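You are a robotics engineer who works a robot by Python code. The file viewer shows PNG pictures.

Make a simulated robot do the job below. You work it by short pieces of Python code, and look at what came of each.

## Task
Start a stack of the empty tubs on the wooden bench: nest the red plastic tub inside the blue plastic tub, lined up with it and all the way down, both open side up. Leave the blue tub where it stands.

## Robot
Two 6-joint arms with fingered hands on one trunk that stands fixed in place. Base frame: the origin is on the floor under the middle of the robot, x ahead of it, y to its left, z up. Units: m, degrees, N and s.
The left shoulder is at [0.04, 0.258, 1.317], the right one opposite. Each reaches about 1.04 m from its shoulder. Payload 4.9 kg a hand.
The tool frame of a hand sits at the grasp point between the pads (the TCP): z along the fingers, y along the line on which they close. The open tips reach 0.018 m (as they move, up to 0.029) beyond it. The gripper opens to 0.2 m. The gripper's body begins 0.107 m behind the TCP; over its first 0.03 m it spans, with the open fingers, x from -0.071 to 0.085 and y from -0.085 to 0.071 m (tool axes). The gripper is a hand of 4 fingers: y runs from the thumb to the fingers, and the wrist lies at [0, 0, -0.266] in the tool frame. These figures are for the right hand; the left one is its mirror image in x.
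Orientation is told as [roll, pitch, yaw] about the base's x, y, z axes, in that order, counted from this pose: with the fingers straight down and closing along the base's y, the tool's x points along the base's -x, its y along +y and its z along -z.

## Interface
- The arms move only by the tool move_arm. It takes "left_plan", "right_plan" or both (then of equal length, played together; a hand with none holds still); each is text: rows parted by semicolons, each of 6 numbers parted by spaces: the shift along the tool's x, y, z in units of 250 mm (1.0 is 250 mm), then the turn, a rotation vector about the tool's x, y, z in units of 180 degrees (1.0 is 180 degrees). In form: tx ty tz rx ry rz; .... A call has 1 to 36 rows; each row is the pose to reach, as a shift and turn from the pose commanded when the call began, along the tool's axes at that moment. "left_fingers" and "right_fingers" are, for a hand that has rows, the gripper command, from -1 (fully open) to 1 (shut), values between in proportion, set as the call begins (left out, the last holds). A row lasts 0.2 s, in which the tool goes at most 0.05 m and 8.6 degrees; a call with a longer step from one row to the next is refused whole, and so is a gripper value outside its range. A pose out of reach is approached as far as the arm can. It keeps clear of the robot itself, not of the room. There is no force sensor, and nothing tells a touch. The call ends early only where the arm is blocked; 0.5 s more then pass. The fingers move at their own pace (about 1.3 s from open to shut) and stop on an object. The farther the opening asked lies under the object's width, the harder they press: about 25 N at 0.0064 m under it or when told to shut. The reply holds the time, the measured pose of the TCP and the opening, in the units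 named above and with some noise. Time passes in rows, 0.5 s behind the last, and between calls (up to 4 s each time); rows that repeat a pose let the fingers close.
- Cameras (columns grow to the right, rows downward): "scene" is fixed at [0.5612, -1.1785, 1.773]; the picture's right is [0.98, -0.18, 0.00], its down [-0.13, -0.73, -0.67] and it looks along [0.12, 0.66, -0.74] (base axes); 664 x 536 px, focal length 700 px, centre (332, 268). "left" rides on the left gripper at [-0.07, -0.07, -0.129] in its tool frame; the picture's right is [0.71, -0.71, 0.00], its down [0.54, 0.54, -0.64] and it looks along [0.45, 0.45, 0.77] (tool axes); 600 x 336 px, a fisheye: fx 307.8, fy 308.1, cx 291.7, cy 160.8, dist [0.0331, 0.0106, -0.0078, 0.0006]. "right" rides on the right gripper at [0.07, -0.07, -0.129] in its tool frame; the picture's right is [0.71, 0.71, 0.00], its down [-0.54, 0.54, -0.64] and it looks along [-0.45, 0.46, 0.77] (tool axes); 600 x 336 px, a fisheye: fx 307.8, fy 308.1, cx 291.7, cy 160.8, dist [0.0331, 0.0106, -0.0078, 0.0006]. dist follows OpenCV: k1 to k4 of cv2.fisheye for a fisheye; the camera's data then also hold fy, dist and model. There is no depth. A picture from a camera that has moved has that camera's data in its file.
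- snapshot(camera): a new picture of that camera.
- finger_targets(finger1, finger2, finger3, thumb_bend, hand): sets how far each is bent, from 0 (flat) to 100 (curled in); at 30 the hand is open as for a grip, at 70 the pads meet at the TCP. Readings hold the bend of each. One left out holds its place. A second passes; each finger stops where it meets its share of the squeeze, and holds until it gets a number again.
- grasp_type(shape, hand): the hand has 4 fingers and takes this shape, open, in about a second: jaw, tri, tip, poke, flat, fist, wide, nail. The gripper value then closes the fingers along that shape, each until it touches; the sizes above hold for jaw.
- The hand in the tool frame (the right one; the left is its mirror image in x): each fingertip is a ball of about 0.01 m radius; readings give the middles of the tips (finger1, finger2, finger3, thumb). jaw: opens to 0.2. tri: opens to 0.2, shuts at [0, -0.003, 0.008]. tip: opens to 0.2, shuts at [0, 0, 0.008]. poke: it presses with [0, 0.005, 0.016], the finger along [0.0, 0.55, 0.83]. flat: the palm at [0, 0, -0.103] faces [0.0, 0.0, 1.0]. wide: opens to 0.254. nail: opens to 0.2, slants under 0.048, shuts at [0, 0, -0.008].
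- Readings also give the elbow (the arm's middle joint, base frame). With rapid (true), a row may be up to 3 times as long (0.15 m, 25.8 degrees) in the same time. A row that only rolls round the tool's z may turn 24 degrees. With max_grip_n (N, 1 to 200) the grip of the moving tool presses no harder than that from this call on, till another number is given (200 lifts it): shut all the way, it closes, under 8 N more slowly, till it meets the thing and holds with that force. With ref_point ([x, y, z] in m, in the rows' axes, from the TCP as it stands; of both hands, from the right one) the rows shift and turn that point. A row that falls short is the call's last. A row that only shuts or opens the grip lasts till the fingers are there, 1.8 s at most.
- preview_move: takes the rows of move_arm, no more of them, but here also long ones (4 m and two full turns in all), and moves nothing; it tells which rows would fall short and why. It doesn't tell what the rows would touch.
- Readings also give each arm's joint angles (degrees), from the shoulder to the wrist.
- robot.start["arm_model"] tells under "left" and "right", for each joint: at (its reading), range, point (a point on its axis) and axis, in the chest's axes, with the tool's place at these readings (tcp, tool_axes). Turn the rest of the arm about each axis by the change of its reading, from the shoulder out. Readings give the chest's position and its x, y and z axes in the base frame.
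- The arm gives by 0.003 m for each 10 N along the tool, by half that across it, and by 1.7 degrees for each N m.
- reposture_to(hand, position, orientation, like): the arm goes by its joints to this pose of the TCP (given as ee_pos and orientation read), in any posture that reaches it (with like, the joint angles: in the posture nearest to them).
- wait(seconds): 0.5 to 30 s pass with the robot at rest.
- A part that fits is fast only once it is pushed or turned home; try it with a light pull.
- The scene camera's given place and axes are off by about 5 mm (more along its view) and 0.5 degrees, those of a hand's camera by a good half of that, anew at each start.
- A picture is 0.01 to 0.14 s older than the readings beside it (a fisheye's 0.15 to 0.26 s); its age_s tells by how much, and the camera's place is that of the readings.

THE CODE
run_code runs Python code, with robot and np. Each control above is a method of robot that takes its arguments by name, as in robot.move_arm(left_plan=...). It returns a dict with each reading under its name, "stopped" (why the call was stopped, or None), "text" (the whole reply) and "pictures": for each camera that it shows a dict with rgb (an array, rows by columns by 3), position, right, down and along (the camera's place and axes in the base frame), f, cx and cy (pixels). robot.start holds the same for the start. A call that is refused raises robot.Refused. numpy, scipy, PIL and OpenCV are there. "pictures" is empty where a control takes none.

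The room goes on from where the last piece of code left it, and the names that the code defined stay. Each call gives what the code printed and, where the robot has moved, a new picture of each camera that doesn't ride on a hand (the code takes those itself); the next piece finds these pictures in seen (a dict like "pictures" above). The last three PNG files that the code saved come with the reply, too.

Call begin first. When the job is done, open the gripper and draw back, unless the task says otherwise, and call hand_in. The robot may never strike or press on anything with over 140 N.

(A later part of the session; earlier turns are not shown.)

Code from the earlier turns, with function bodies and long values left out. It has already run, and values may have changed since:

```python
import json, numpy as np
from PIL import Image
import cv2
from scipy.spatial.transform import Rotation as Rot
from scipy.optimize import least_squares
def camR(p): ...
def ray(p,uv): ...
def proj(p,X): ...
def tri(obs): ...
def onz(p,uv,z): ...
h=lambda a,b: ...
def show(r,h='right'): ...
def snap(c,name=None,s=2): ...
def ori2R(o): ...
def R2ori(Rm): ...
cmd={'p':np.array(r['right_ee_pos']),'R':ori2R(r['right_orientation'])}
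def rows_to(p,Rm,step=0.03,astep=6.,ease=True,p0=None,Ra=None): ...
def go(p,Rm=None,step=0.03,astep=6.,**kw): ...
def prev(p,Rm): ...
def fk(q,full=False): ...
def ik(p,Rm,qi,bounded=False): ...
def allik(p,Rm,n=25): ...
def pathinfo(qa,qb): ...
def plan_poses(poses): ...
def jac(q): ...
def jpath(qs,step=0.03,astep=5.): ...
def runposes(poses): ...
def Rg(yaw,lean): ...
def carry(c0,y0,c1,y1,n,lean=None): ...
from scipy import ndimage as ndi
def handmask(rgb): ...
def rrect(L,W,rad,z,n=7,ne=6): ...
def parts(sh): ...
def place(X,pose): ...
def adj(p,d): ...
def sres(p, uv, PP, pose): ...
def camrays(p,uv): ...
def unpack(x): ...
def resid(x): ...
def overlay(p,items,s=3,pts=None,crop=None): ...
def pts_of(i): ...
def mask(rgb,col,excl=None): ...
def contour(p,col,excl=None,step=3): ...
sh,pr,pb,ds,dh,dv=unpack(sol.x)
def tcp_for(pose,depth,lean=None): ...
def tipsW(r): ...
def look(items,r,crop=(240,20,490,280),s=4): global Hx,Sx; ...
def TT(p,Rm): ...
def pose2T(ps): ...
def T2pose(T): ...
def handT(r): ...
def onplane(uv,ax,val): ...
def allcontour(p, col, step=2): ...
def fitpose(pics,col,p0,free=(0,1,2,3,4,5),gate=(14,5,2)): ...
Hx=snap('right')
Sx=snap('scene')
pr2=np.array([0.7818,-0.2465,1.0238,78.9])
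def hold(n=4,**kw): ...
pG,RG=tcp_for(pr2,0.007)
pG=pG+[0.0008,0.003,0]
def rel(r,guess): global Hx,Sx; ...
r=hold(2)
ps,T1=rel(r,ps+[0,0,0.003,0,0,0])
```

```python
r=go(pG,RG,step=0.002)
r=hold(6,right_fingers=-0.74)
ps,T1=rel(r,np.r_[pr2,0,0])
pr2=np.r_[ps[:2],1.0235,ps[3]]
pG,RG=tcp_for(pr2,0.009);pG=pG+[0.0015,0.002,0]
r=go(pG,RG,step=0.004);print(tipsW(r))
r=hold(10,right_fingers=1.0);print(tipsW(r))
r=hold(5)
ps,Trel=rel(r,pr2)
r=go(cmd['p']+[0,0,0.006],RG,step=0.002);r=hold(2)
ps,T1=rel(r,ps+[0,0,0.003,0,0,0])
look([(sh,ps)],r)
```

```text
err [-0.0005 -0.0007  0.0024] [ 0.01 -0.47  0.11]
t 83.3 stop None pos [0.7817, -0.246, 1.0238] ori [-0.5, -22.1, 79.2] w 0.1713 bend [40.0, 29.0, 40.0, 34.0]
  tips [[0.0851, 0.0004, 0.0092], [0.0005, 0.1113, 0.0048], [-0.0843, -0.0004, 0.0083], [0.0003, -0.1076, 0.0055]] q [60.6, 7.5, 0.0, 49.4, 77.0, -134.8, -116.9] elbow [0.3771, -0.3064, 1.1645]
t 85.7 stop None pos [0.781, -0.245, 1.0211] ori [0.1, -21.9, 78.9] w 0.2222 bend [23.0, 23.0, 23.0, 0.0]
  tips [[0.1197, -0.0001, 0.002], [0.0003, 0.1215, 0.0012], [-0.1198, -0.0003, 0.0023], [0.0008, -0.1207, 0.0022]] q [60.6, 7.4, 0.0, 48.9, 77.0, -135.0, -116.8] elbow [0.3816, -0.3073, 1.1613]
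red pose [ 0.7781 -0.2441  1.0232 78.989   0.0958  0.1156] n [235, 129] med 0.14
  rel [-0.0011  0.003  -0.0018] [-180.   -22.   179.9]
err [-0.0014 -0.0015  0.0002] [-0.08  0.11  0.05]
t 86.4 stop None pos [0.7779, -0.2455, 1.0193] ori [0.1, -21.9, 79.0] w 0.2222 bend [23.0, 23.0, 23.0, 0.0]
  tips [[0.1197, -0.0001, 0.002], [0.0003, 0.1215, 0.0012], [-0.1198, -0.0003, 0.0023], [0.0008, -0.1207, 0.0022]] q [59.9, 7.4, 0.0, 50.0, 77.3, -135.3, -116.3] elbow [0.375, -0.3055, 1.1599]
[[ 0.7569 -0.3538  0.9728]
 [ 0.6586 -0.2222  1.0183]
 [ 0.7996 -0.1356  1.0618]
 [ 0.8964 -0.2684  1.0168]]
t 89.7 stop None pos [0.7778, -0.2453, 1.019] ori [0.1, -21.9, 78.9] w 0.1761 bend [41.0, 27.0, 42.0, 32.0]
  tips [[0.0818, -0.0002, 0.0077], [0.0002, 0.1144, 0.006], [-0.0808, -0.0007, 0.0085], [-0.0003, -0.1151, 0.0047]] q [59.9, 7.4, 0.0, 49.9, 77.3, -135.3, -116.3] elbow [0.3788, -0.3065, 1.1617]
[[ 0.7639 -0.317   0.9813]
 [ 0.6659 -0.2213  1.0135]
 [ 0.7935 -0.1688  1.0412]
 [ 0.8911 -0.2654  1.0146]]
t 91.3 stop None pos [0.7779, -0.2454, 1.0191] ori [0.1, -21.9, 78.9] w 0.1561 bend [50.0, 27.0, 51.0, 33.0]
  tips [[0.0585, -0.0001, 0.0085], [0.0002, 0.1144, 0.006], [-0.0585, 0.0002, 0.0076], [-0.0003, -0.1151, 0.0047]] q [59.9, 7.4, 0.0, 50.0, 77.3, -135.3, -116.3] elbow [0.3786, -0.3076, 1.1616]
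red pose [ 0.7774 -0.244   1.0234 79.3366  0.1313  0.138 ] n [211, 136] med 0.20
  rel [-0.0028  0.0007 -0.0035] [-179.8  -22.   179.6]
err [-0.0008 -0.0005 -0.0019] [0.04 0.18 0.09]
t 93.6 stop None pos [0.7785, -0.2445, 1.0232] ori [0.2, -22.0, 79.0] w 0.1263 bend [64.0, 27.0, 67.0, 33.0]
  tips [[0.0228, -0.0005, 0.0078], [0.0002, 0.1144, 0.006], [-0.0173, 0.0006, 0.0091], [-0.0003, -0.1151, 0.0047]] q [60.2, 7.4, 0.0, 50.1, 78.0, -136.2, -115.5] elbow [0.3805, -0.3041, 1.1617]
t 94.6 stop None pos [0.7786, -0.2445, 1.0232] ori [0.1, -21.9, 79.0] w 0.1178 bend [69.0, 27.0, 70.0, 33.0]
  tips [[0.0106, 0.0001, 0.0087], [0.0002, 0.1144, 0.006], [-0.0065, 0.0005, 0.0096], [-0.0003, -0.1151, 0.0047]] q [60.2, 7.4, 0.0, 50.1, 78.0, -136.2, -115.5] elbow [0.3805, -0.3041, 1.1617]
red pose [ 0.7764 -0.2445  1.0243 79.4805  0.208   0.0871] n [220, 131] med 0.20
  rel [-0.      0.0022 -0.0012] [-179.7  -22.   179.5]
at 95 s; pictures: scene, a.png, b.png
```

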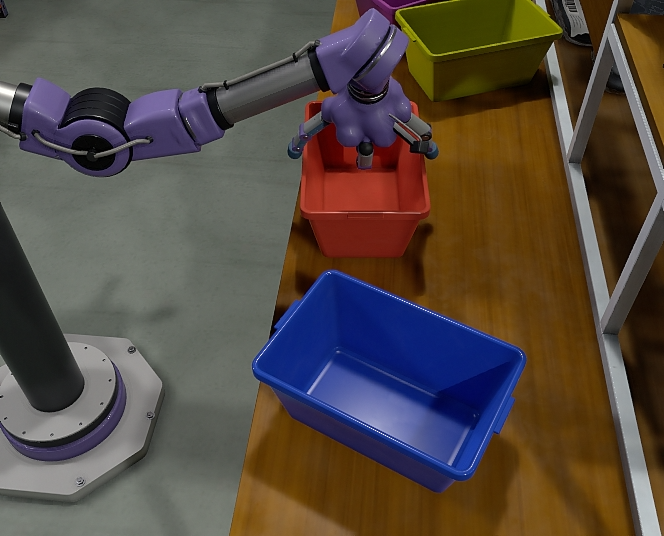

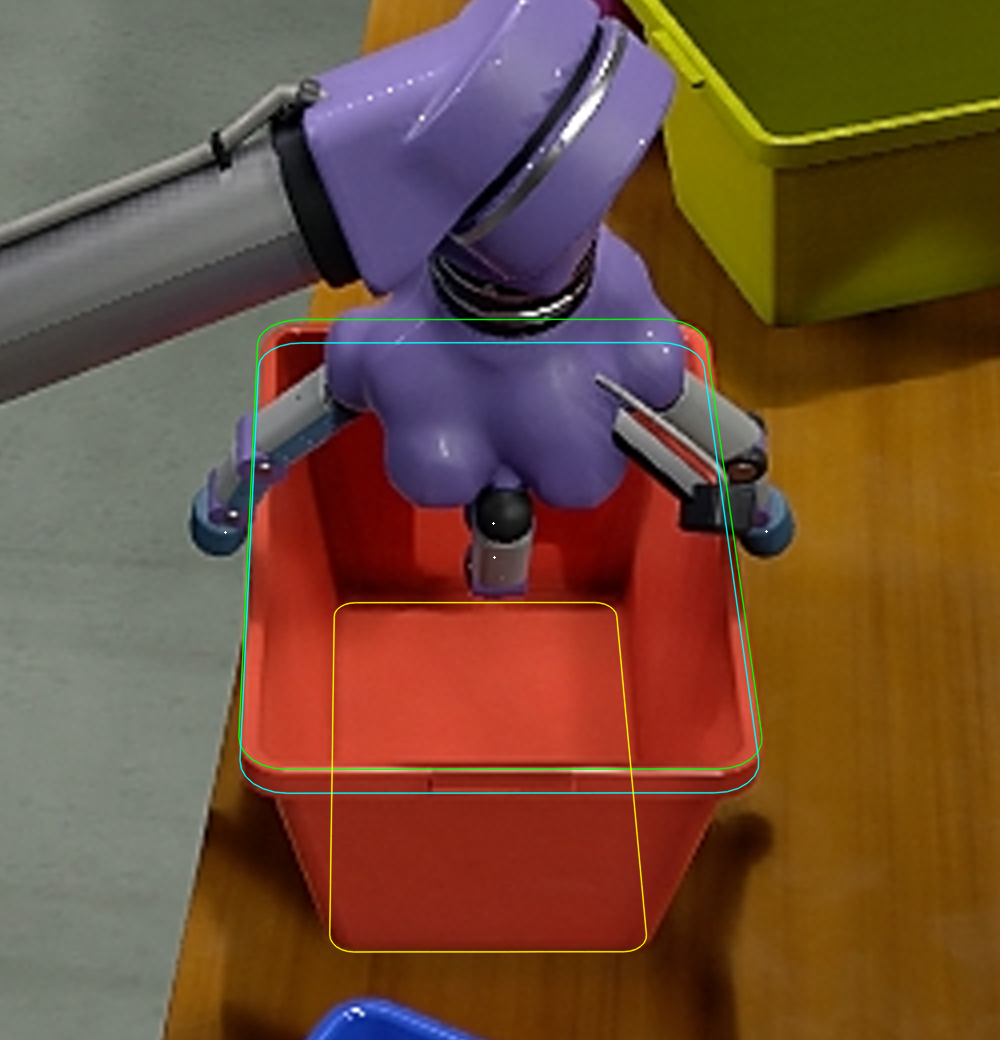

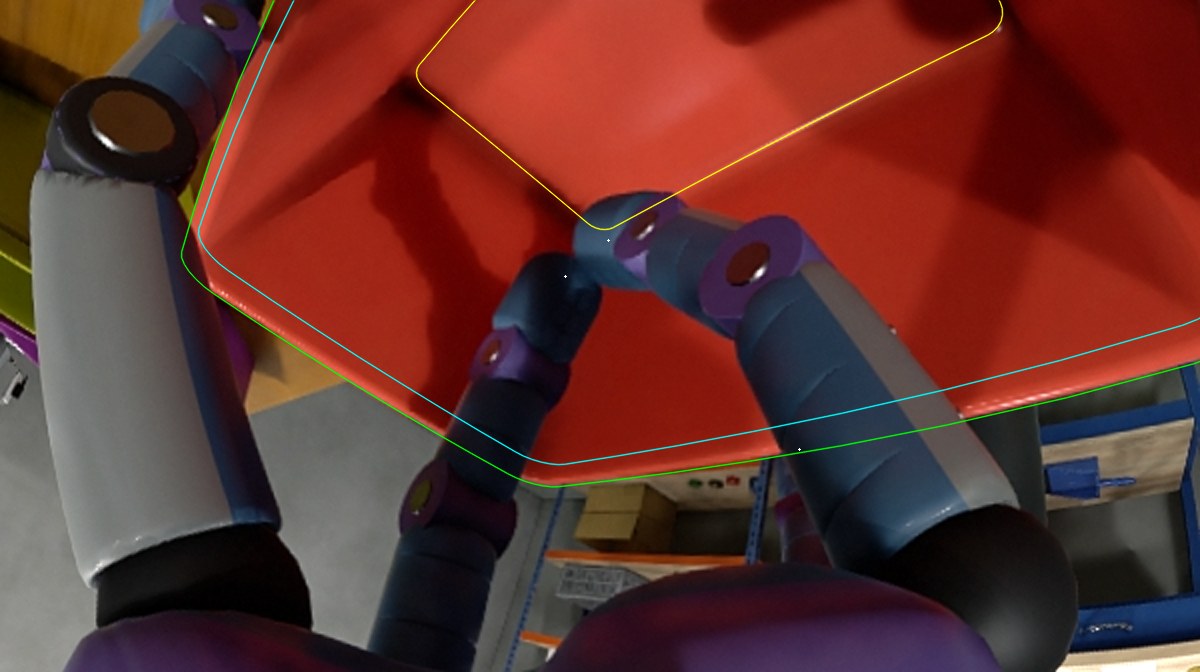

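```python
r=hold(5)
r=go(pG,RG,step=0.003)
r=robot.wait(seconds=2);show(r)
r=robot.wait(seconds=2);show(r)
ps,Trel=rel(r,pr2)
```

```text
t 96.0 stop None pos [0.7786, -0.2445, 1.0231] ori [0.1, -21.9, 79.0] w 0.1087 bend [71.0, 24.0, 71.0, 39.0]
  tips [[0.008, 0.0004, 0.0071], [0.0001, 0.119, 0.0028], [-0.0051, 0.0005, 0.0084], [0.0003, -0.0995, 0.0065]] q [60.3, 7.4, 0.0, 50.0, 77.9, -136.1, -115.5] elbow [0.3805, -0.3041, 1.1617]
err [-0.0014 -0.0007  0.003 ] [0.02 0.09 0.45]
t 97.0 stop None pos [0.7779, -0.2447, 1.0221] ori [0.1, -22.0, 79.4] w 0.1083 bend [71.0, 24.0, 71.0, 39.0]
  tips [[0.008, 0.0004, 0.0071], [-0.0011, 0.1188, 0.0031], [-0.0051, 0.0005, 0.0084], [0.0003, -0.0995, 0.0065]] q [60.2, 7.4, 0.0, 49.9, 77.9, -135.9, -116.0] elbow [0.3776, -0.3033, 1.159]
t 99.0 stop None pos [0.7779, -0.2444, 1.022] ori [0.3, -22.0, 79.0] w 0.1078 bend [71.0, 24.0, 71.0, 39.0]
  tips [[0.008, 0.0004, 0.0071], [-0.0003, 0.1192, 0.0031], [-0.0051, 0.0005, 0.0084], [0.0003, -0.0995, 0.0065]] q [60.4, 7.4, 0.0, 49.6, 77.8, -135.9, -115.9] elbow [0.3764, -0.3065, 1.1607]
t 101.0 stop None pos [0.7778, -0.2444, 1.0221] ori [0.3, -22.0, 79.0] w 0.1079 bend [71.0, 24.0, 71.0, 39.0]
  tips [[0.008, 0.0004, 0.0071], [-0.0003, 0.1192, 0.0031], [-0.0051, 0.0005, 0.0084], [-0.0003, -0.0997, 0.0055]] q [60.4, 7.4, 0.0, 49.6, 77.9, -135.9, -115.8] elbow [0.3764, -0.3065, 1.1607]
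red pose [ 0.7678 -0.2436  1.0239 79.3341  0.0741  0.0302] n [231, 144] med 0.17
  rel [ 0.0004  0.01   -0.002 ] [179.9 -22.  179.8]
at 101 s; pictures: scene
```

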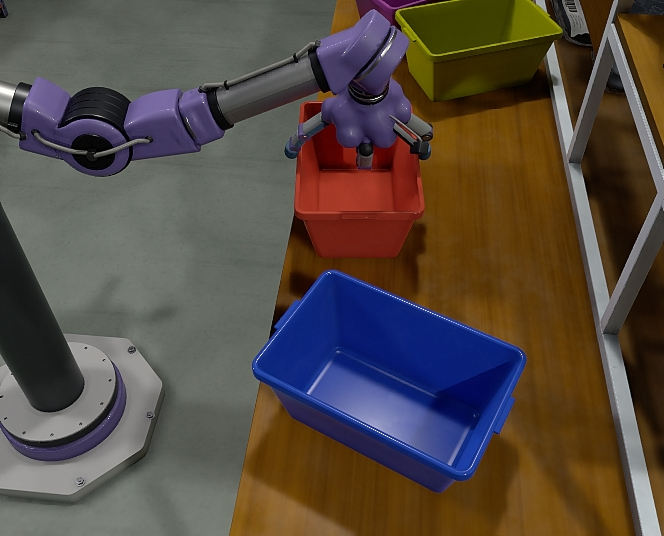

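```python
r=robot.finger_targets(finger1=50,finger2=12,finger3=50,thumb_bend=20,hand='right');show(r)
r=robot.wait(seconds=1);show(r)
r=go(cmd['p']+[-0.004,0,0.075],RG,step=0.015)
r=robot.finger_targets(finger1=42,finger2=42,finger3=42,thumb_bend=42,hand='right')
r=robot.wait(seconds=1);show(r)
ps,_=rel(r,ps);pr3=np.r_[ps[:2],1.0237,ps[3]]
def Rh(yaw,lean,spin): return Rg(yaw,lean)@Rot.from_euler('z',spin,degrees=True).as_matrix()
qc=np.array(r['right_joint angles'])
for spin in [45,-45]:
  for lean in [-12,-15]:
    print('spin',spin,'lean',lean,'cam offset',Rh(pr3[3],lean,spin)@[0.07,-0.07,-0.129])
    q=qc.copy()
    for c,yw in [(np.r_[pr3[:2],0.985],pr3[3])]+[(np.r_[np.array(pr3[:2])*(1-s)+s*np.array(pb[:2]),1.15],pr3[3]+(pb[3]-pr3[3])*s) for s in(0,.17,.33,.66,1)]+[(np.r_[pb[:2],1.0],pb[3])]:
        q,e=ik(c,Rh(yw,lean,spin),q);print('   ',q.round(0),round(e,4))
```

```text
t 102.3 stop None pos [0.7779, -0.244, 1.019] ori [0.1, -21.9, 78.9] w 0.1126 bend [64.0, 11.0, 65.0, 32.0]
  tips [[0.0253, -0.0006, 0.0092], [-0.0008, 0.1365, -0.0076], [-0.0236, -0.0009, 0.0083], [-0.0008, -0.1244, 0.0011]] q [59.9, 7.4, 0.0, 50.0, 77.4, -135.4, -116.2] elbow [0.3783, -0.3062, 1.1596]
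t 103.3 stop None pos [0.778, -0.244, 1.019] ori [0.1, -21.9, 78.9] w 0.1256 bend [56.0, 12.0, 57.0, 20.0]
  tips [[0.0465, 0.0002, 0.0081], [0.0006, 0.1368, -0.0074], [-0.0418, -0.0001, 0.0075], [-0.0006, -0.1317, -0.0038]] q [59.9, 7.4, 0.0, 50.0, 77.4, -135.4, -116.2] elbow [0.3783, -0.3062, 1.1596]
err [-0.001  -0.0002  0.0005] [-0.08  0.11 -0.05]
t 105.1 stop None pos [0.7743, -0.2442, 1.0946] ori [0.1, -21.9, 78.9] w 0.1262 bend [50.0, 12.0, 50.0, 31.0]
  tips [[0.0592, -0.0007, 0.0081], [0.0006, 0.1368, -0.0074], [-0.0586, 0.0007, 0.0078], [0.0001, -0.1274, -0.0014]] q [64.7, 7.5, 0.0, 52.3, 88.1, -148.6, -103.3] elbow [0.3888, -0.3036, 1.1875]
t 107.3 stop None pos [0.7743, -0.2441, 1.0942] ori [0.1, -21.9, 78.9] w 0.0973 bend [42.0, 42.0, 42.0, 42.0]
  tips [[0.0791, 0.0002, 0.0084], [-0.0002, 0.0813, 0.0079], [-0.0791, -0.0005, 0.0075], [-0.0003, -0.0801, 0.0083]] q [64.7, 7.5, 0.0, 52.2, 88.1, -148.6, -103.4] elbow [0.3888, -0.3036, 1.1875]
red pose [ 0.7729 -0.2449  1.024  79.1335  0.3549  0.3013] n [219, 180] med 0.14
  rel [0.0272 0.0011 0.0647] [-179.7  -22.2  179.8]
spin 45 lean -12 cam offset [-0.0233 -0.1214  0.1056]
    [  59.    4.    0.   50.   65. -135.  -73.] 0.0
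    [  72.    4.    0.   49.   91. -166.  -44.] 0.0
    [  68.   10.    0.   57.   97. -170.  -23.] 0.0
    [  65.   16.    0.   61.   95. -166.  -12.] 0.0
    [  65.   26.    0.   60.   80. -152.    4.] 0.0
    [  74.   33.    0.   41.   55. -133.   16.] 0.0
    [  59.   33.    0.   43.   52. -115.    9.] 0.0
spin 45 lean -15 cam offset [-0.0243 -0.1267  0.099 ]
    [  58.    5.    0.   50.   68. -134.  -73.] 0.0
    [  71.    5.    0.   50.   93. -164.  -45.] 0.0
    [  67.   11.    0.   59.   97. -166.  -26.] 0.0
    [  64.   17.    0.   64.   94. -161.  -16.] 0.0
    [  62.   28.    0.   64.   81. -148.    3.] 0.0
    [  69.   33.    0.   47.   58. -133.   18.] 0.0
    [  55.   34.    0.   49.   53. -114.   10.] 0.0
spin -45 lean -12 cam offset [ 0.0922 -0.045   0.1262]
    [  59.    4.    0.   50.   65. -135. -163.] 0.0
    [  72.    4.    0.   49.   91. -166. -134.] 0.0
    [  68.   10.    0.   57.   97. -170. -113.] 0.0
    [  65.   16.    0.   61.   95. -166. -102.] 0.0
    [  65.   26.    0.   59.   80. -152.  -86.] 0.0
    [  74.   33.    0.   41.   55. -132.  -74.] 0.0
    [  59.   33.    0.   43.   52. -115.  -81.] 0.0
spin -45 lean -15 cam offset [ 0.0909 -0.0515  0.1246]
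    [  58.    5.    0.   50.   68. -134. -163.] 0.0
    [  71.    5.    0.   50.   93. -164. -135.] 0.0
    [  67.   11.    0.   59.   97. -166. -116.] 0.0
    [  64.   17.    0.   64.   94. -161. -106.] 0.0
    [  62.   28.    0.   64.   81. -148.  -87.] 0.0
    [  69.   33.    0.   47.   58. -133.  -72.] 0.0
    [  55.   34.    0.   49.   53. -114.  -80.] 0.0
at 107 s; pictures: scene
```

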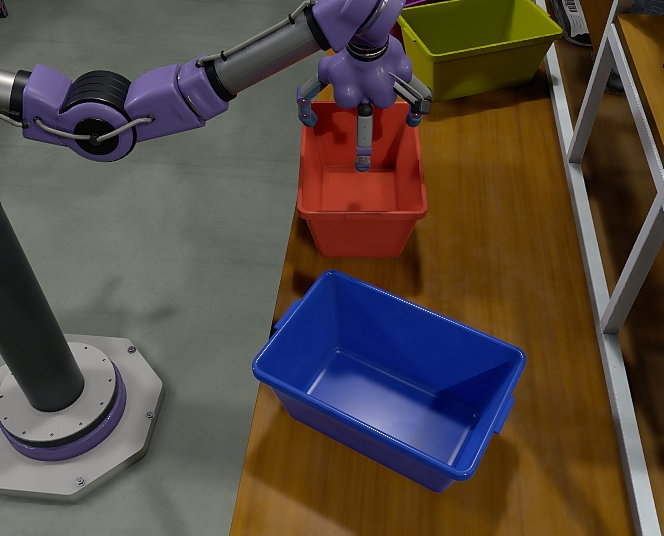

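```python
LEAN=-19;SPIN=-45
bt=np.array([5,12,18,21,24,27,30,36,42,45,50.]);rt=np.array([.140,.1368,.128,.124,.119,.1148,.110,.0945,.0795,.0716,.059]);zt=np.array([-.01,-.0074,-.002,.001,.003,.0055,.008,.009,.008,.008,.008])
dirs=np.array([[1,0,0],[0,1,0],[-1,0,0],[0,-1,0.]])
def tip(i,b): return dirs[i]*np.interp(b,bt,rt)+[0,0,np.interp(b,bt,zt)]
def gap(X): # tub frame, gap of a tip ball to the inner long wall
    return (0.092+0.19*X[2]-abs(X[1]))*np.cos(np.radians(10.8))-0.0105
RG=Rh(pr3[3],LEAN,SPIN)
pG=np.array(pr3[:3])-[0,0,0.040]; pG[:2]-=0.008*RG[:2,2]
Tth=np.linalg.inv(pose2T(pr3))@TT(pG,RG)
from scipy.optimize import brentq
btouch=[]
for i in range(4):
    f=lambda b:gap(Tth[:3,:3]@tip(i,b)+Tth[:3,3]);b=brentq(f,10,50);btouch.append(b)
    print(i,round(b,1),tip(i,b),Tth[:3,:3]@tip(i,b)+Tth[:3,3])
q=qc.copy()
for c,yw in [(pG,pr3[3])]+[(np.r_[np.array(pG[:2])*(1-s)+s*np.array(pb[:2]),1.15],pr3[3]+(pb[3]-pr3[3])*s) for s in(0,.1,.17,.25,.33,.66,1)]+[(np.r_[pb[:2],1.0],pb[3])]:
    q,e=ik(c,Rh(yw,LEAN,SPIN),q);print('   ',q.round(0),round(e,4))
r=go(np.r_[pG[:2],1.09],RG,step=0.02,astep=6)
r=go(pG,RG,step=0.015)
r=robot.wait(seconds=0.5)
ps,_=rel(r,pr3);look([(sh,ps)],r)
```

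```text
0 35.4 [0.096  0.     0.0089] [-0.0639 -0.0679 -0.0705]
1 35.4 [0.     0.096  0.0089] [-0.0639  0.0679 -0.0705]
2 30.4 [-0.1089  0.      0.0081] [ 0.0729  0.077  -0.0226]
3 30.4 [ 0.     -0.1089  0.0081] [ 0.0729 -0.077  -0.0226]
    [  57.    7.    0.   51.   72. -133. -164.] 0.0
    [  70.    7.    0.   51.   96. -161. -137.] 0.0
    [  67.   10.    0.   58.   98. -162. -126.] 0.0
    [  65.   13.    0.   61.   98. -160. -120.] 0.0
    [  63.   16.    0.   65.   96. -158. -115.] 0.0
    [  61.   19.    0.   67.   94. -155. -110.] 0.0
    [  58.   29.    0.   69.   80. -143.  -89.] 0.0
    [  65.   34.    0.   55.   59. -131.  -71.] 0.0
    [  50.   35.    0.   56.   53. -112.  -79.] 0.0
err [-0.0012  0.0003  0.0004] [ 0.42 -0.08 -0.01]
t 109.7 stop None pos [0.7712, -0.2472, 1.0904] ori [-14.0, -13.6, 125.8] w 0.0973 bend [42.0, 42.0, 42.0, 42.0]
  tips [[0.0791, 0.0002, 0.0084], [0.0, 0.0802, 0.0071], [-0.0791, -0.0005, 0.0075], [-0.0003, -0.0801, 0.0083]] q [64.3, 6.9, 0.0, 53.1, 86.8, -150.5, -147.3] elbow [0.3874, -0.3024, 1.1839]
err [-0.0004 -0.0008  0.0001] [ 0.5  -0.02 -0.11]
t 112.1 stop None pos [0.772, -0.2483, 0.9838] ori [-14.0, -13.7, 125.7] w 0.0973 bend [42.0, 42.0, 42.0, 42.0]
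  tips [[0.0791, 0.0002, 0.0084], [0.0, 0.0802, 0.0071], [-0.0791, -0.0005, 0.0075], [-0.0003, -0.0801, 0.0083]] q [56.9, 6.7, 0.0, 51.0, 72.6, -132.5, -164.1] elbow [0.3671, -0.3036, 1.1448]
red pose [ 0.7733 -0.2442  1.0235 78.8982  0.0819  0.4027] n [129, 164] med 0.12
  rel [-0.0124 -0.0117 -0.0384] [-180.   -19.8 -134.9]
at 113 s; pictures: scene, a.png, b.png
```

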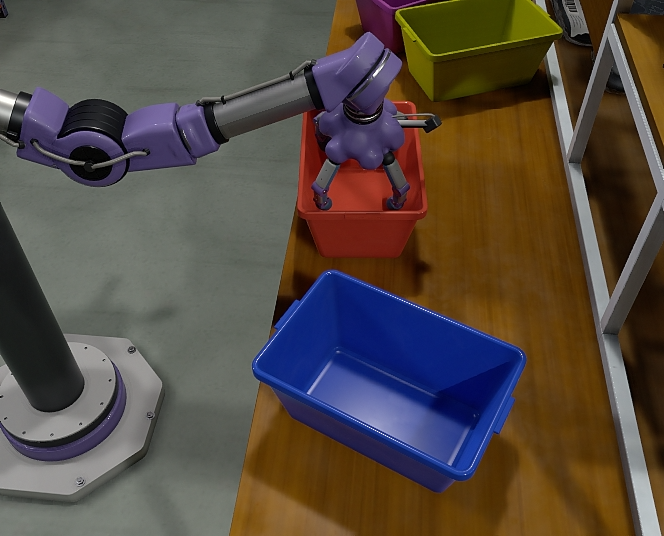

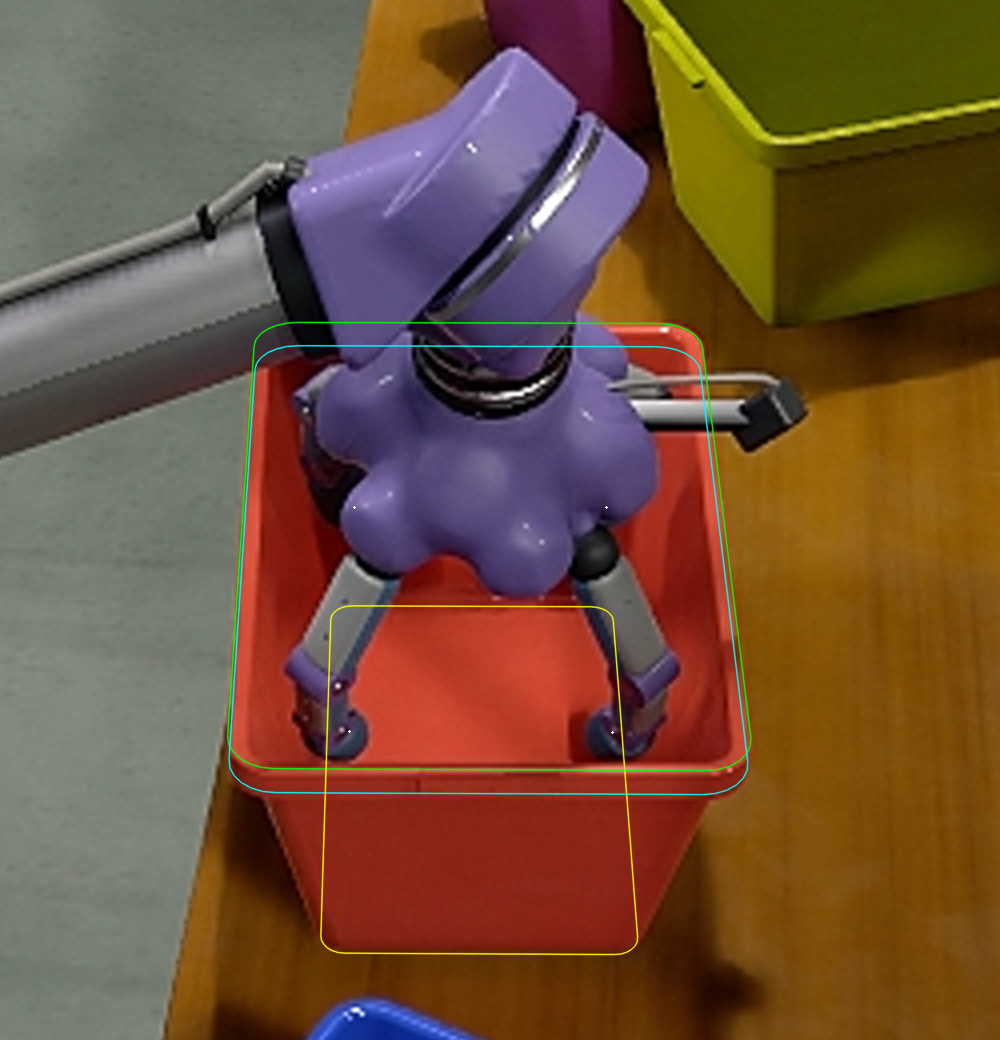

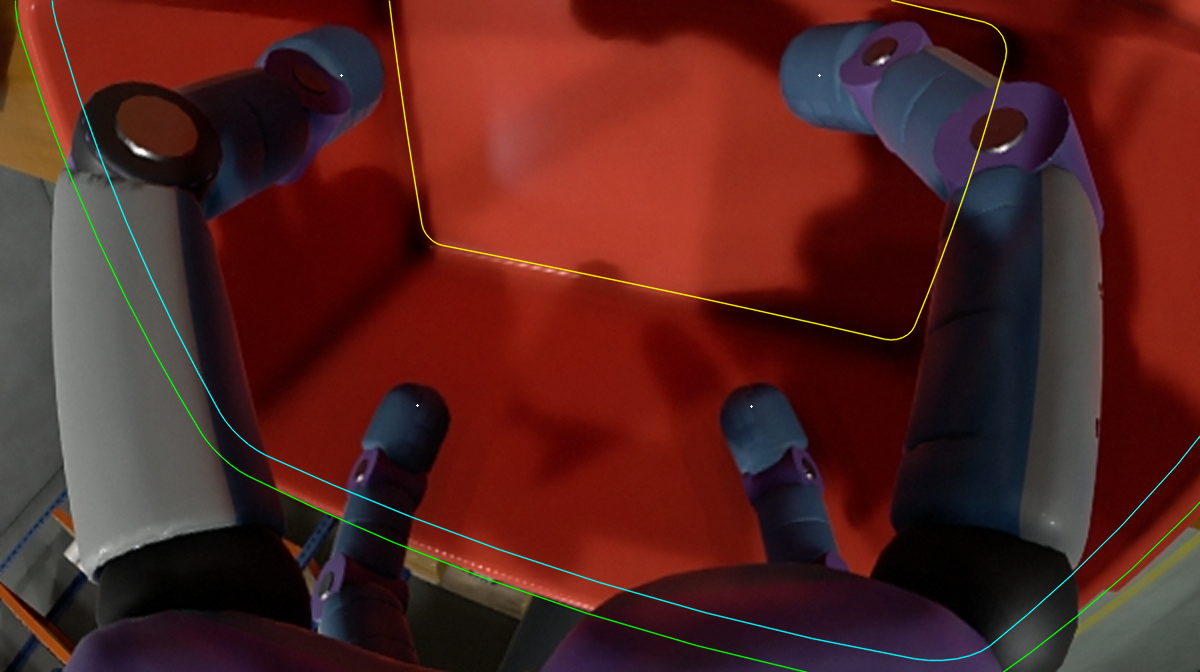

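```python
def fing(a,b,c,d,w=0.5):
    r=robot.finger_targets(finger1=a,finger2=b,finger3=c,thumb_bend=d,hand='right')
    if w: r=robot.wait(seconds=w)
    t=np.array(r['right_fingertips']);print((a,b,c,d),'bend',r['right_bend'],'r',np.hypot(t[:,0],t[:,1]),'free',np.interp([a,b,c,d],bt,rt),'lat',np.array([t[0,1],t[1,0],t[2,1],t[3,0]]),'z',t[:,2],'pos',r['right_ee_pos']);return r
r=fing(38,38,33,33,1)
r=fing(36,36,31,31)
r=fing(34,34,29,29)
r=fing(32,32,27,27)
ps,Trel=rel(r,ps);look([(sh,ps)],r)
```

```text
(38, 38, 33, 33) bend [38.0, 38.0, 33.0, 34.0] r [0.0887 0.089  0.1018 0.1021] free [0.0895 0.0895 0.1023 0.1023] lat [0.0003 0.     0.0006 0.0003] z [0.0095 0.008  0.0084 0.008 ] pos [0.7731, -0.2475, 0.9817]
(36, 36, 31, 31) bend [36.0, 36.0, 31.0, 32.0] r [0.0951 0.0953 0.1078 0.1061] free [0.0945 0.0945 0.1074 0.1074] lat [ 0.      0.0002 -0.0004 -0.0006] z [0.0079 0.0081 0.0078 0.0078] pos [0.7731, -0.2475, 0.9817]
(34, 34, 29, 29) bend [35.0, 34.0, 29.0, 29.0] r [0.0977 0.0989 0.1121 0.1119] free [0.0997 0.0997 0.1116 0.1116] lat [ 0.0003  0.0001 -0.0009  0.0005] z [0.0073 0.0091 0.008  0.0066] pos [0.7715, -0.2472, 0.9832]
(32, 32, 27, 27) bend [34.0, 34.0, 29.0, 31.0] r [0.0994 0.0993 0.1114 0.1147] free [0.1048 0.1048 0.1148 0.1148] lat [ 0.0013 -0.0007 -0.0007  0.0003] z [0.009  0.0107 0.0077 0.0062] pos [0.7715, -0.2472, 0.9844]
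red pose [ 0.7723 -0.2446  1.0243 78.5772  0.0947  0.3047] n [122, 166] med 0.11
  rel [-0.011  -0.0114 -0.0367] [ 179.9  -19.7 -134.3]
at 120 s; pictures: scene, a.png, b.png
```

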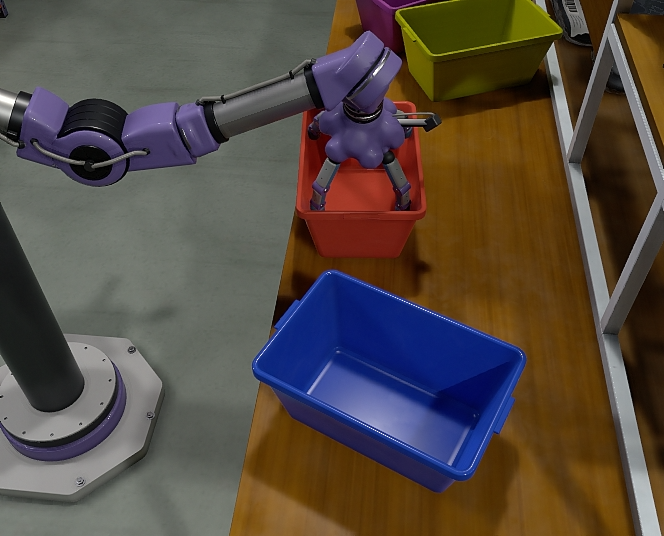

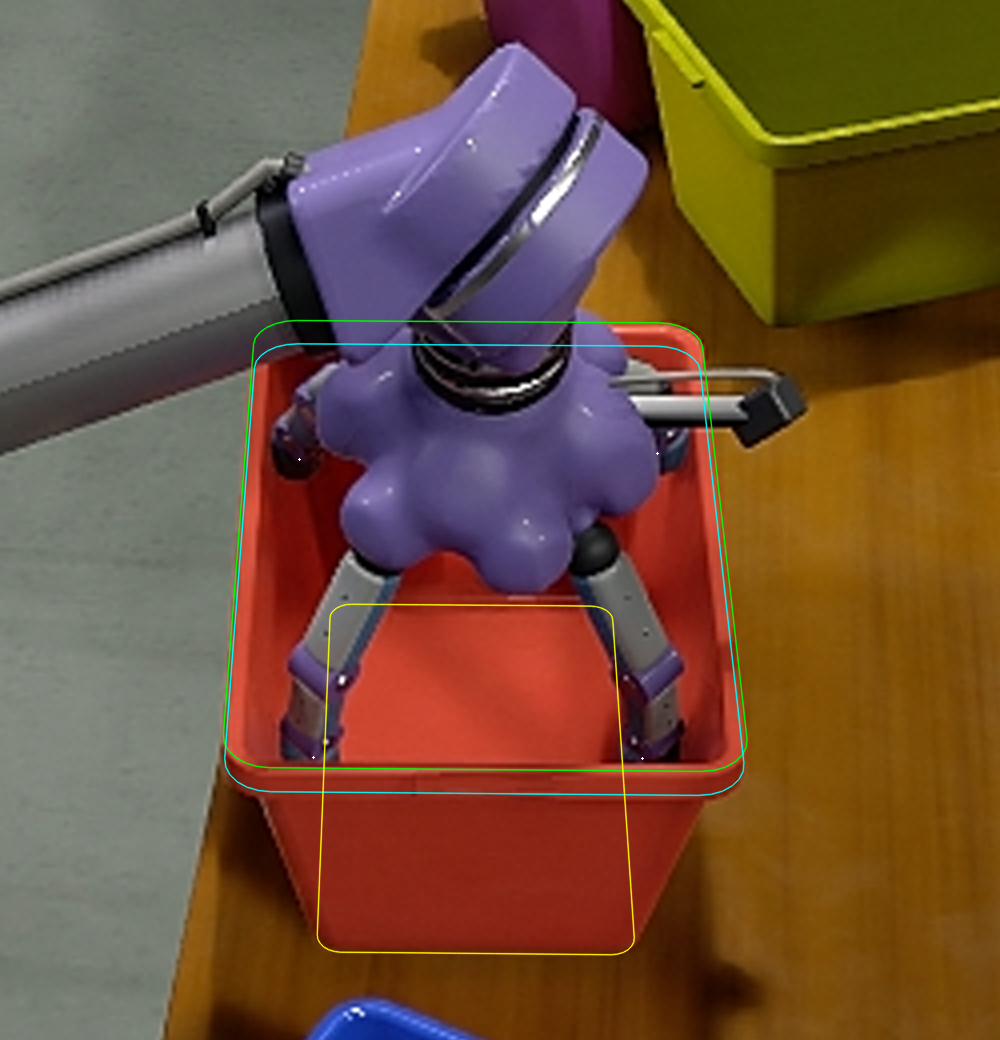

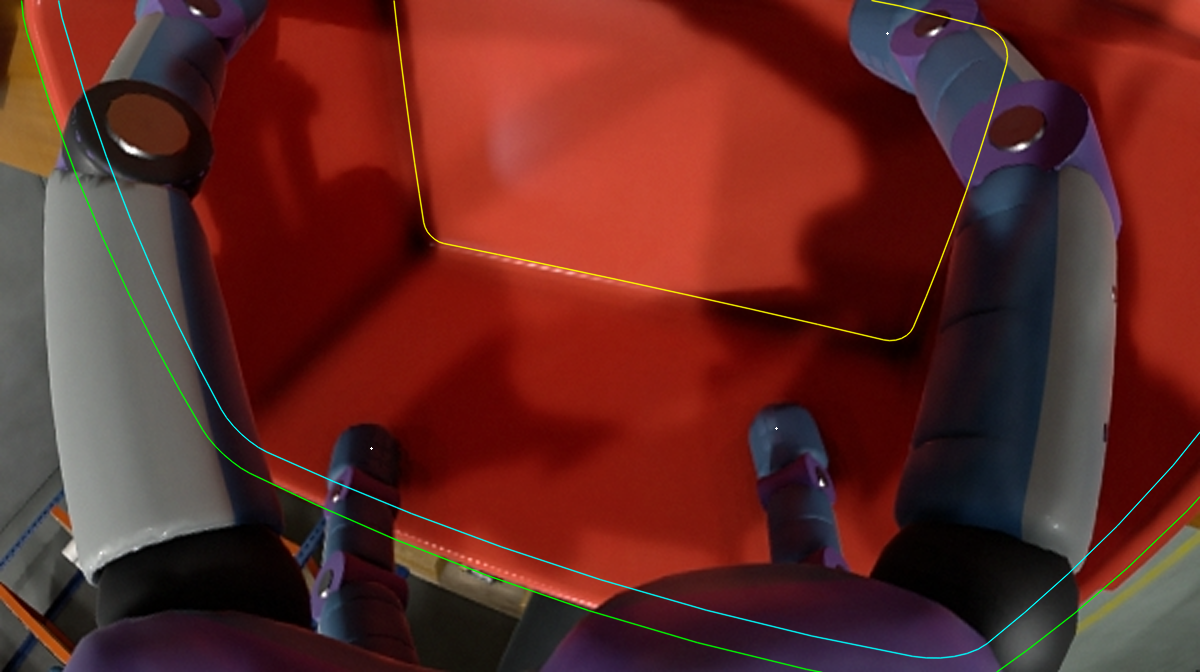

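```python
r=fing(32,32,24,24.5)
ps,Trel=rel(r,ps)
r=go(cmd['p']+[0,0,0.018],RG,step=0.004)
r=robot.wait(seconds=0.7);show(r)
ps,T1=rel(r,T2pose(handT(r)@Trel)-[0,0,0.003,0,0,0]);look([(sh,ps)],r)
```

```text
(32, 32, 24, 24.5) bend [34.0, 34.0, 29.0, 18.0] r [0.1004 0.1002 0.1114 0.1227] free [0.1048 0.1048 0.119  0.1183] lat [ 0.0012  0.0028 -0.0065 -0.0002] z [0.0076 0.0109 0.0076 0.0004] pos [0.771, -0.2474, 0.9824]
red pose [ 0.7754 -0.2428  1.0234 76.888   0.4034  0.2734] n [112, 171] med 0.13
  rel [-0.0106 -0.0158 -0.0368] [-179.9  -19.7 -132.7]
err [-0.001  -0.001  -0.0008] [ 0.2  -0.12 -0.19]
t 122.9 stop None pos [0.7714, -0.2485, 1.0009] ori [-13.9, -13.4, 125.6] w 0.1599 bend [30.0, 33.0, 24.0, 17.0]
  tips [[0.1108, 0.0056, 0.0063], [0.0021, 0.101, 0.0105], [-0.1191, -0.0005, 0.0034], [-0.0001, -0.1298, -0.0036]] q [57.8, 6.7, 0.0, 52.1, 74.7, -135.8, -161.2] elbow [0.373, -0.303, 1.1481]
t 123.7 stop None pos [0.7715, -0.2483, 1.0009] ori [-13.9, -13.4, 125.7] w 0.1489 bend [34.0, 31.0, 24.0, 17.0]
  tips [[0.0982, 0.0004, 0.0088], [-0.0004, 0.1065, 0.0097], [-0.1191, -0.0005, 0.0034], [-0.0001, -0.1298, -0.0036]] q [57.8, 6.7, 0.0, 52.0, 74.7, -135.7, -161.3] elbow [0.373, -0.303, 1.1481]
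red pose [ 0.7669 -0.2471  1.0241 79.954  -0.3356  0.0518] n [121, 184] med 0.15
  rel [-0.0089 -0.0022 -0.0218] [-179.9  -19.3 -136. ]
at 124 s; pictures: scene, a.png, b.png
```

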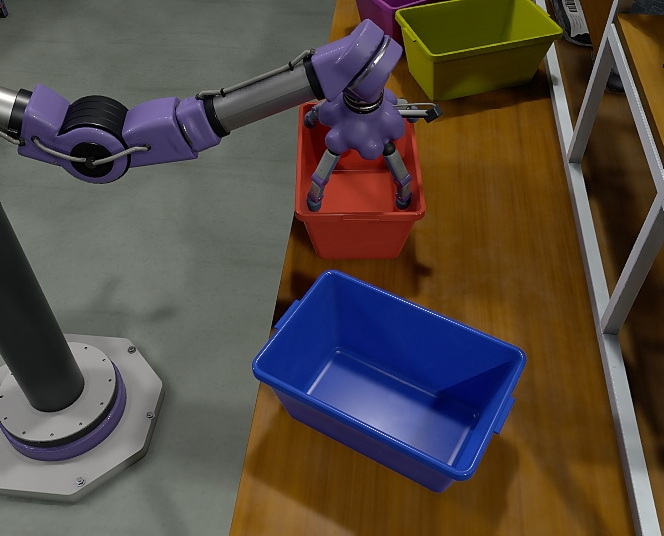

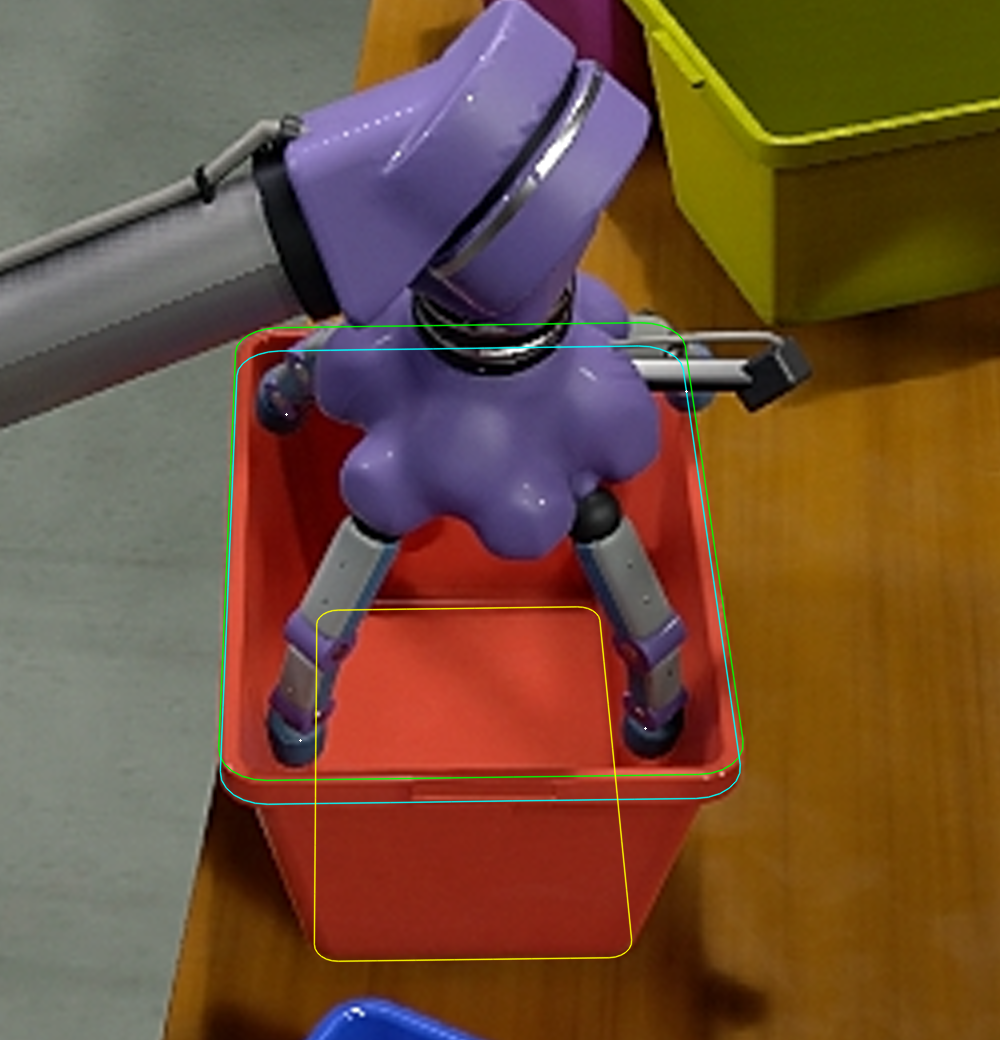

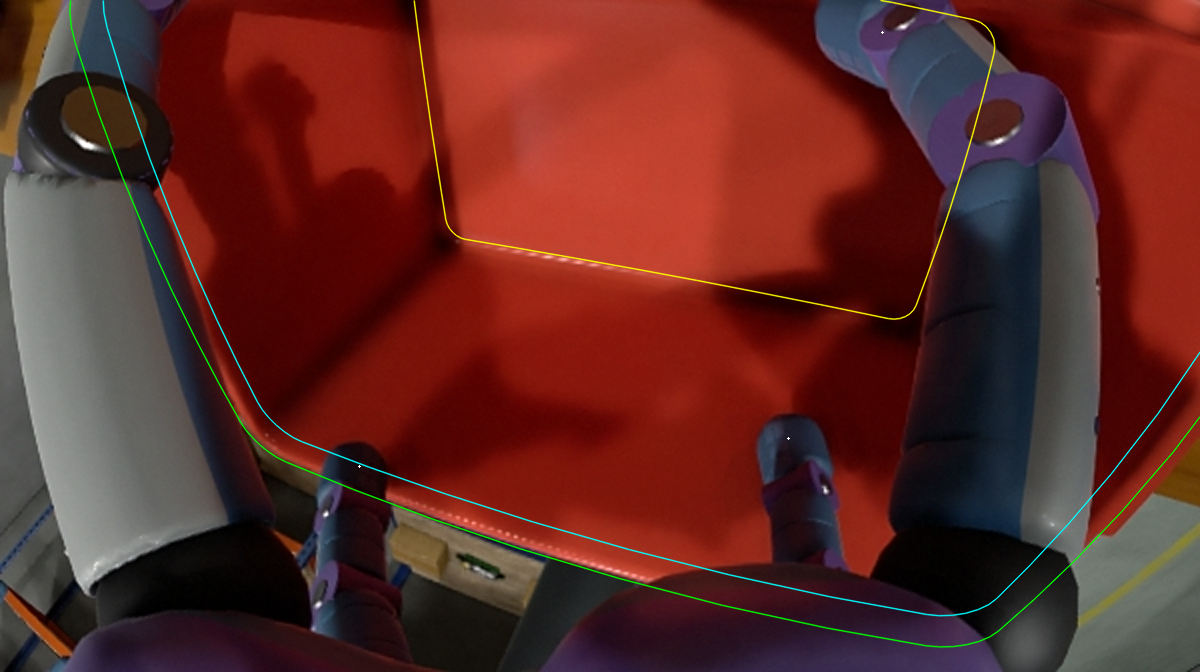

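```python
r=fing(43,43,43,43,1.5)
LEAN=-10
r=go(np.r_[cmd['p'][:2],1.10],RG,step=0.02)
r=go([0.775,-0.26,1.13],Rg(79,-15),step=0.02)
for shp in ['tri','tip']:
    r=robot.grasp_type(shape=shp,hand='right');r=robot.wait(seconds=1);show(r)
    p=snap('scene');Image.fromarray(p['rgb'][0:230,230:520]).resize((290*3,230*3),Image.LANCZOS).save(shp+'.png')
ps,_=rel(r,ps);Image.fromarray(overlay(adj(Hx,dh),[(sh,ps)],2)).save('b.png')
```

```text
(43, 43, 43, 43) bend [37.0, 34.0, 43.0, 41.0] r [0.0914 0.0989 0.0783 0.077 ] free [0.0769 0.0769 0.0769 0.0769] lat [0.0003 0.     0.0001 0.0004] z [0.0103 0.011  0.0077 0.0084] pos [0.7714, -0.2484, 1.0007]
err [-0.0013 -0.0005 -0.0001] [ 0.28 -0.06 -0.09]
t 128.4 stop None pos [0.7711, -0.248, 1.0999] ori [-13.9, -13.5, 125.7] w 0.105 bend [37.0, 34.0, 43.0, 41.0]
  tips [[0.0914, 0.0003, 0.0103], [0.0, 0.0989, 0.011], [-0.0783, 0.0001, 0.0077], [0.0004, -0.077, 0.0084]] q [65.1, 6.9, 0.0, 53.0, 88.3, -152.5, -145.3] elbow [0.389, -0.3026, 1.1935]
err [-0.0021 -0.0012 -0.0004] [0.21 0.06 0.23]
t 131.1 stop None pos [0.7729, -0.2612, 1.1296] ori [0.1, -15.2, 79.2] w 0.105 bend [37.0, 34.0, 43.0, 41.0]
  tips [[0.0914, 0.0003, 0.0103], [0.0, 0.0989, 0.011], [-0.0783, 0.0001, 0.0077], [0.0004, -0.077, 0.0084]] q [69.7, 6.2, 0.0, 49.6, 89.1, -159.0, -96.1] elbow [0.4002, -0.2993, 1.2172]
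t 133.0 stop None pos [0.773, -0.2609, 1.1282] ori [0.1, -15.2, 79.2] w 0.1991 bend [30.0, 30.0, 30.0, 31.0]
  tips [[0.1097, 0.0, 0.0078], [-0.0001, 0.1096, 0.0086], [-0.1095, 0.0007, 0.0083], [0.0001, -0.1099, 0.0075]] q [69.7, 6.2, 0.0, 49.5, 89.0, -158.9, -96.3] elbow [0.3971, -0.2978, 1.2202]
t 134.9 stop None pos [0.773, -0.2609, 1.1282] ori [0.1, -15.2, 79.2] w 0.1994 bend [0.0, 30.0, 0.0, 29.0]
  tips [[0.146, -0.0002, -0.0122], [-0.0001, 0.1096, 0.0086], [-0.1465, 0.0003, -0.0135], [0.0001, -0.1099, 0.0075]] q [69.7, 6.2, 0.0, 49.5, 89.0, -158.9, -96.3] elbow [0.3971, -0.2978, 1.2202]
red pose [ 0.7668 -0.2472  1.0225 79.988  -0.0422  0.0733] n [230, 237] med 0.17
  rel [0.0159 0.0084 0.1052] [-179.9  -15.3  179.2]
at 135 s; pictures: scene, tri.png, tip.png, b.png
```

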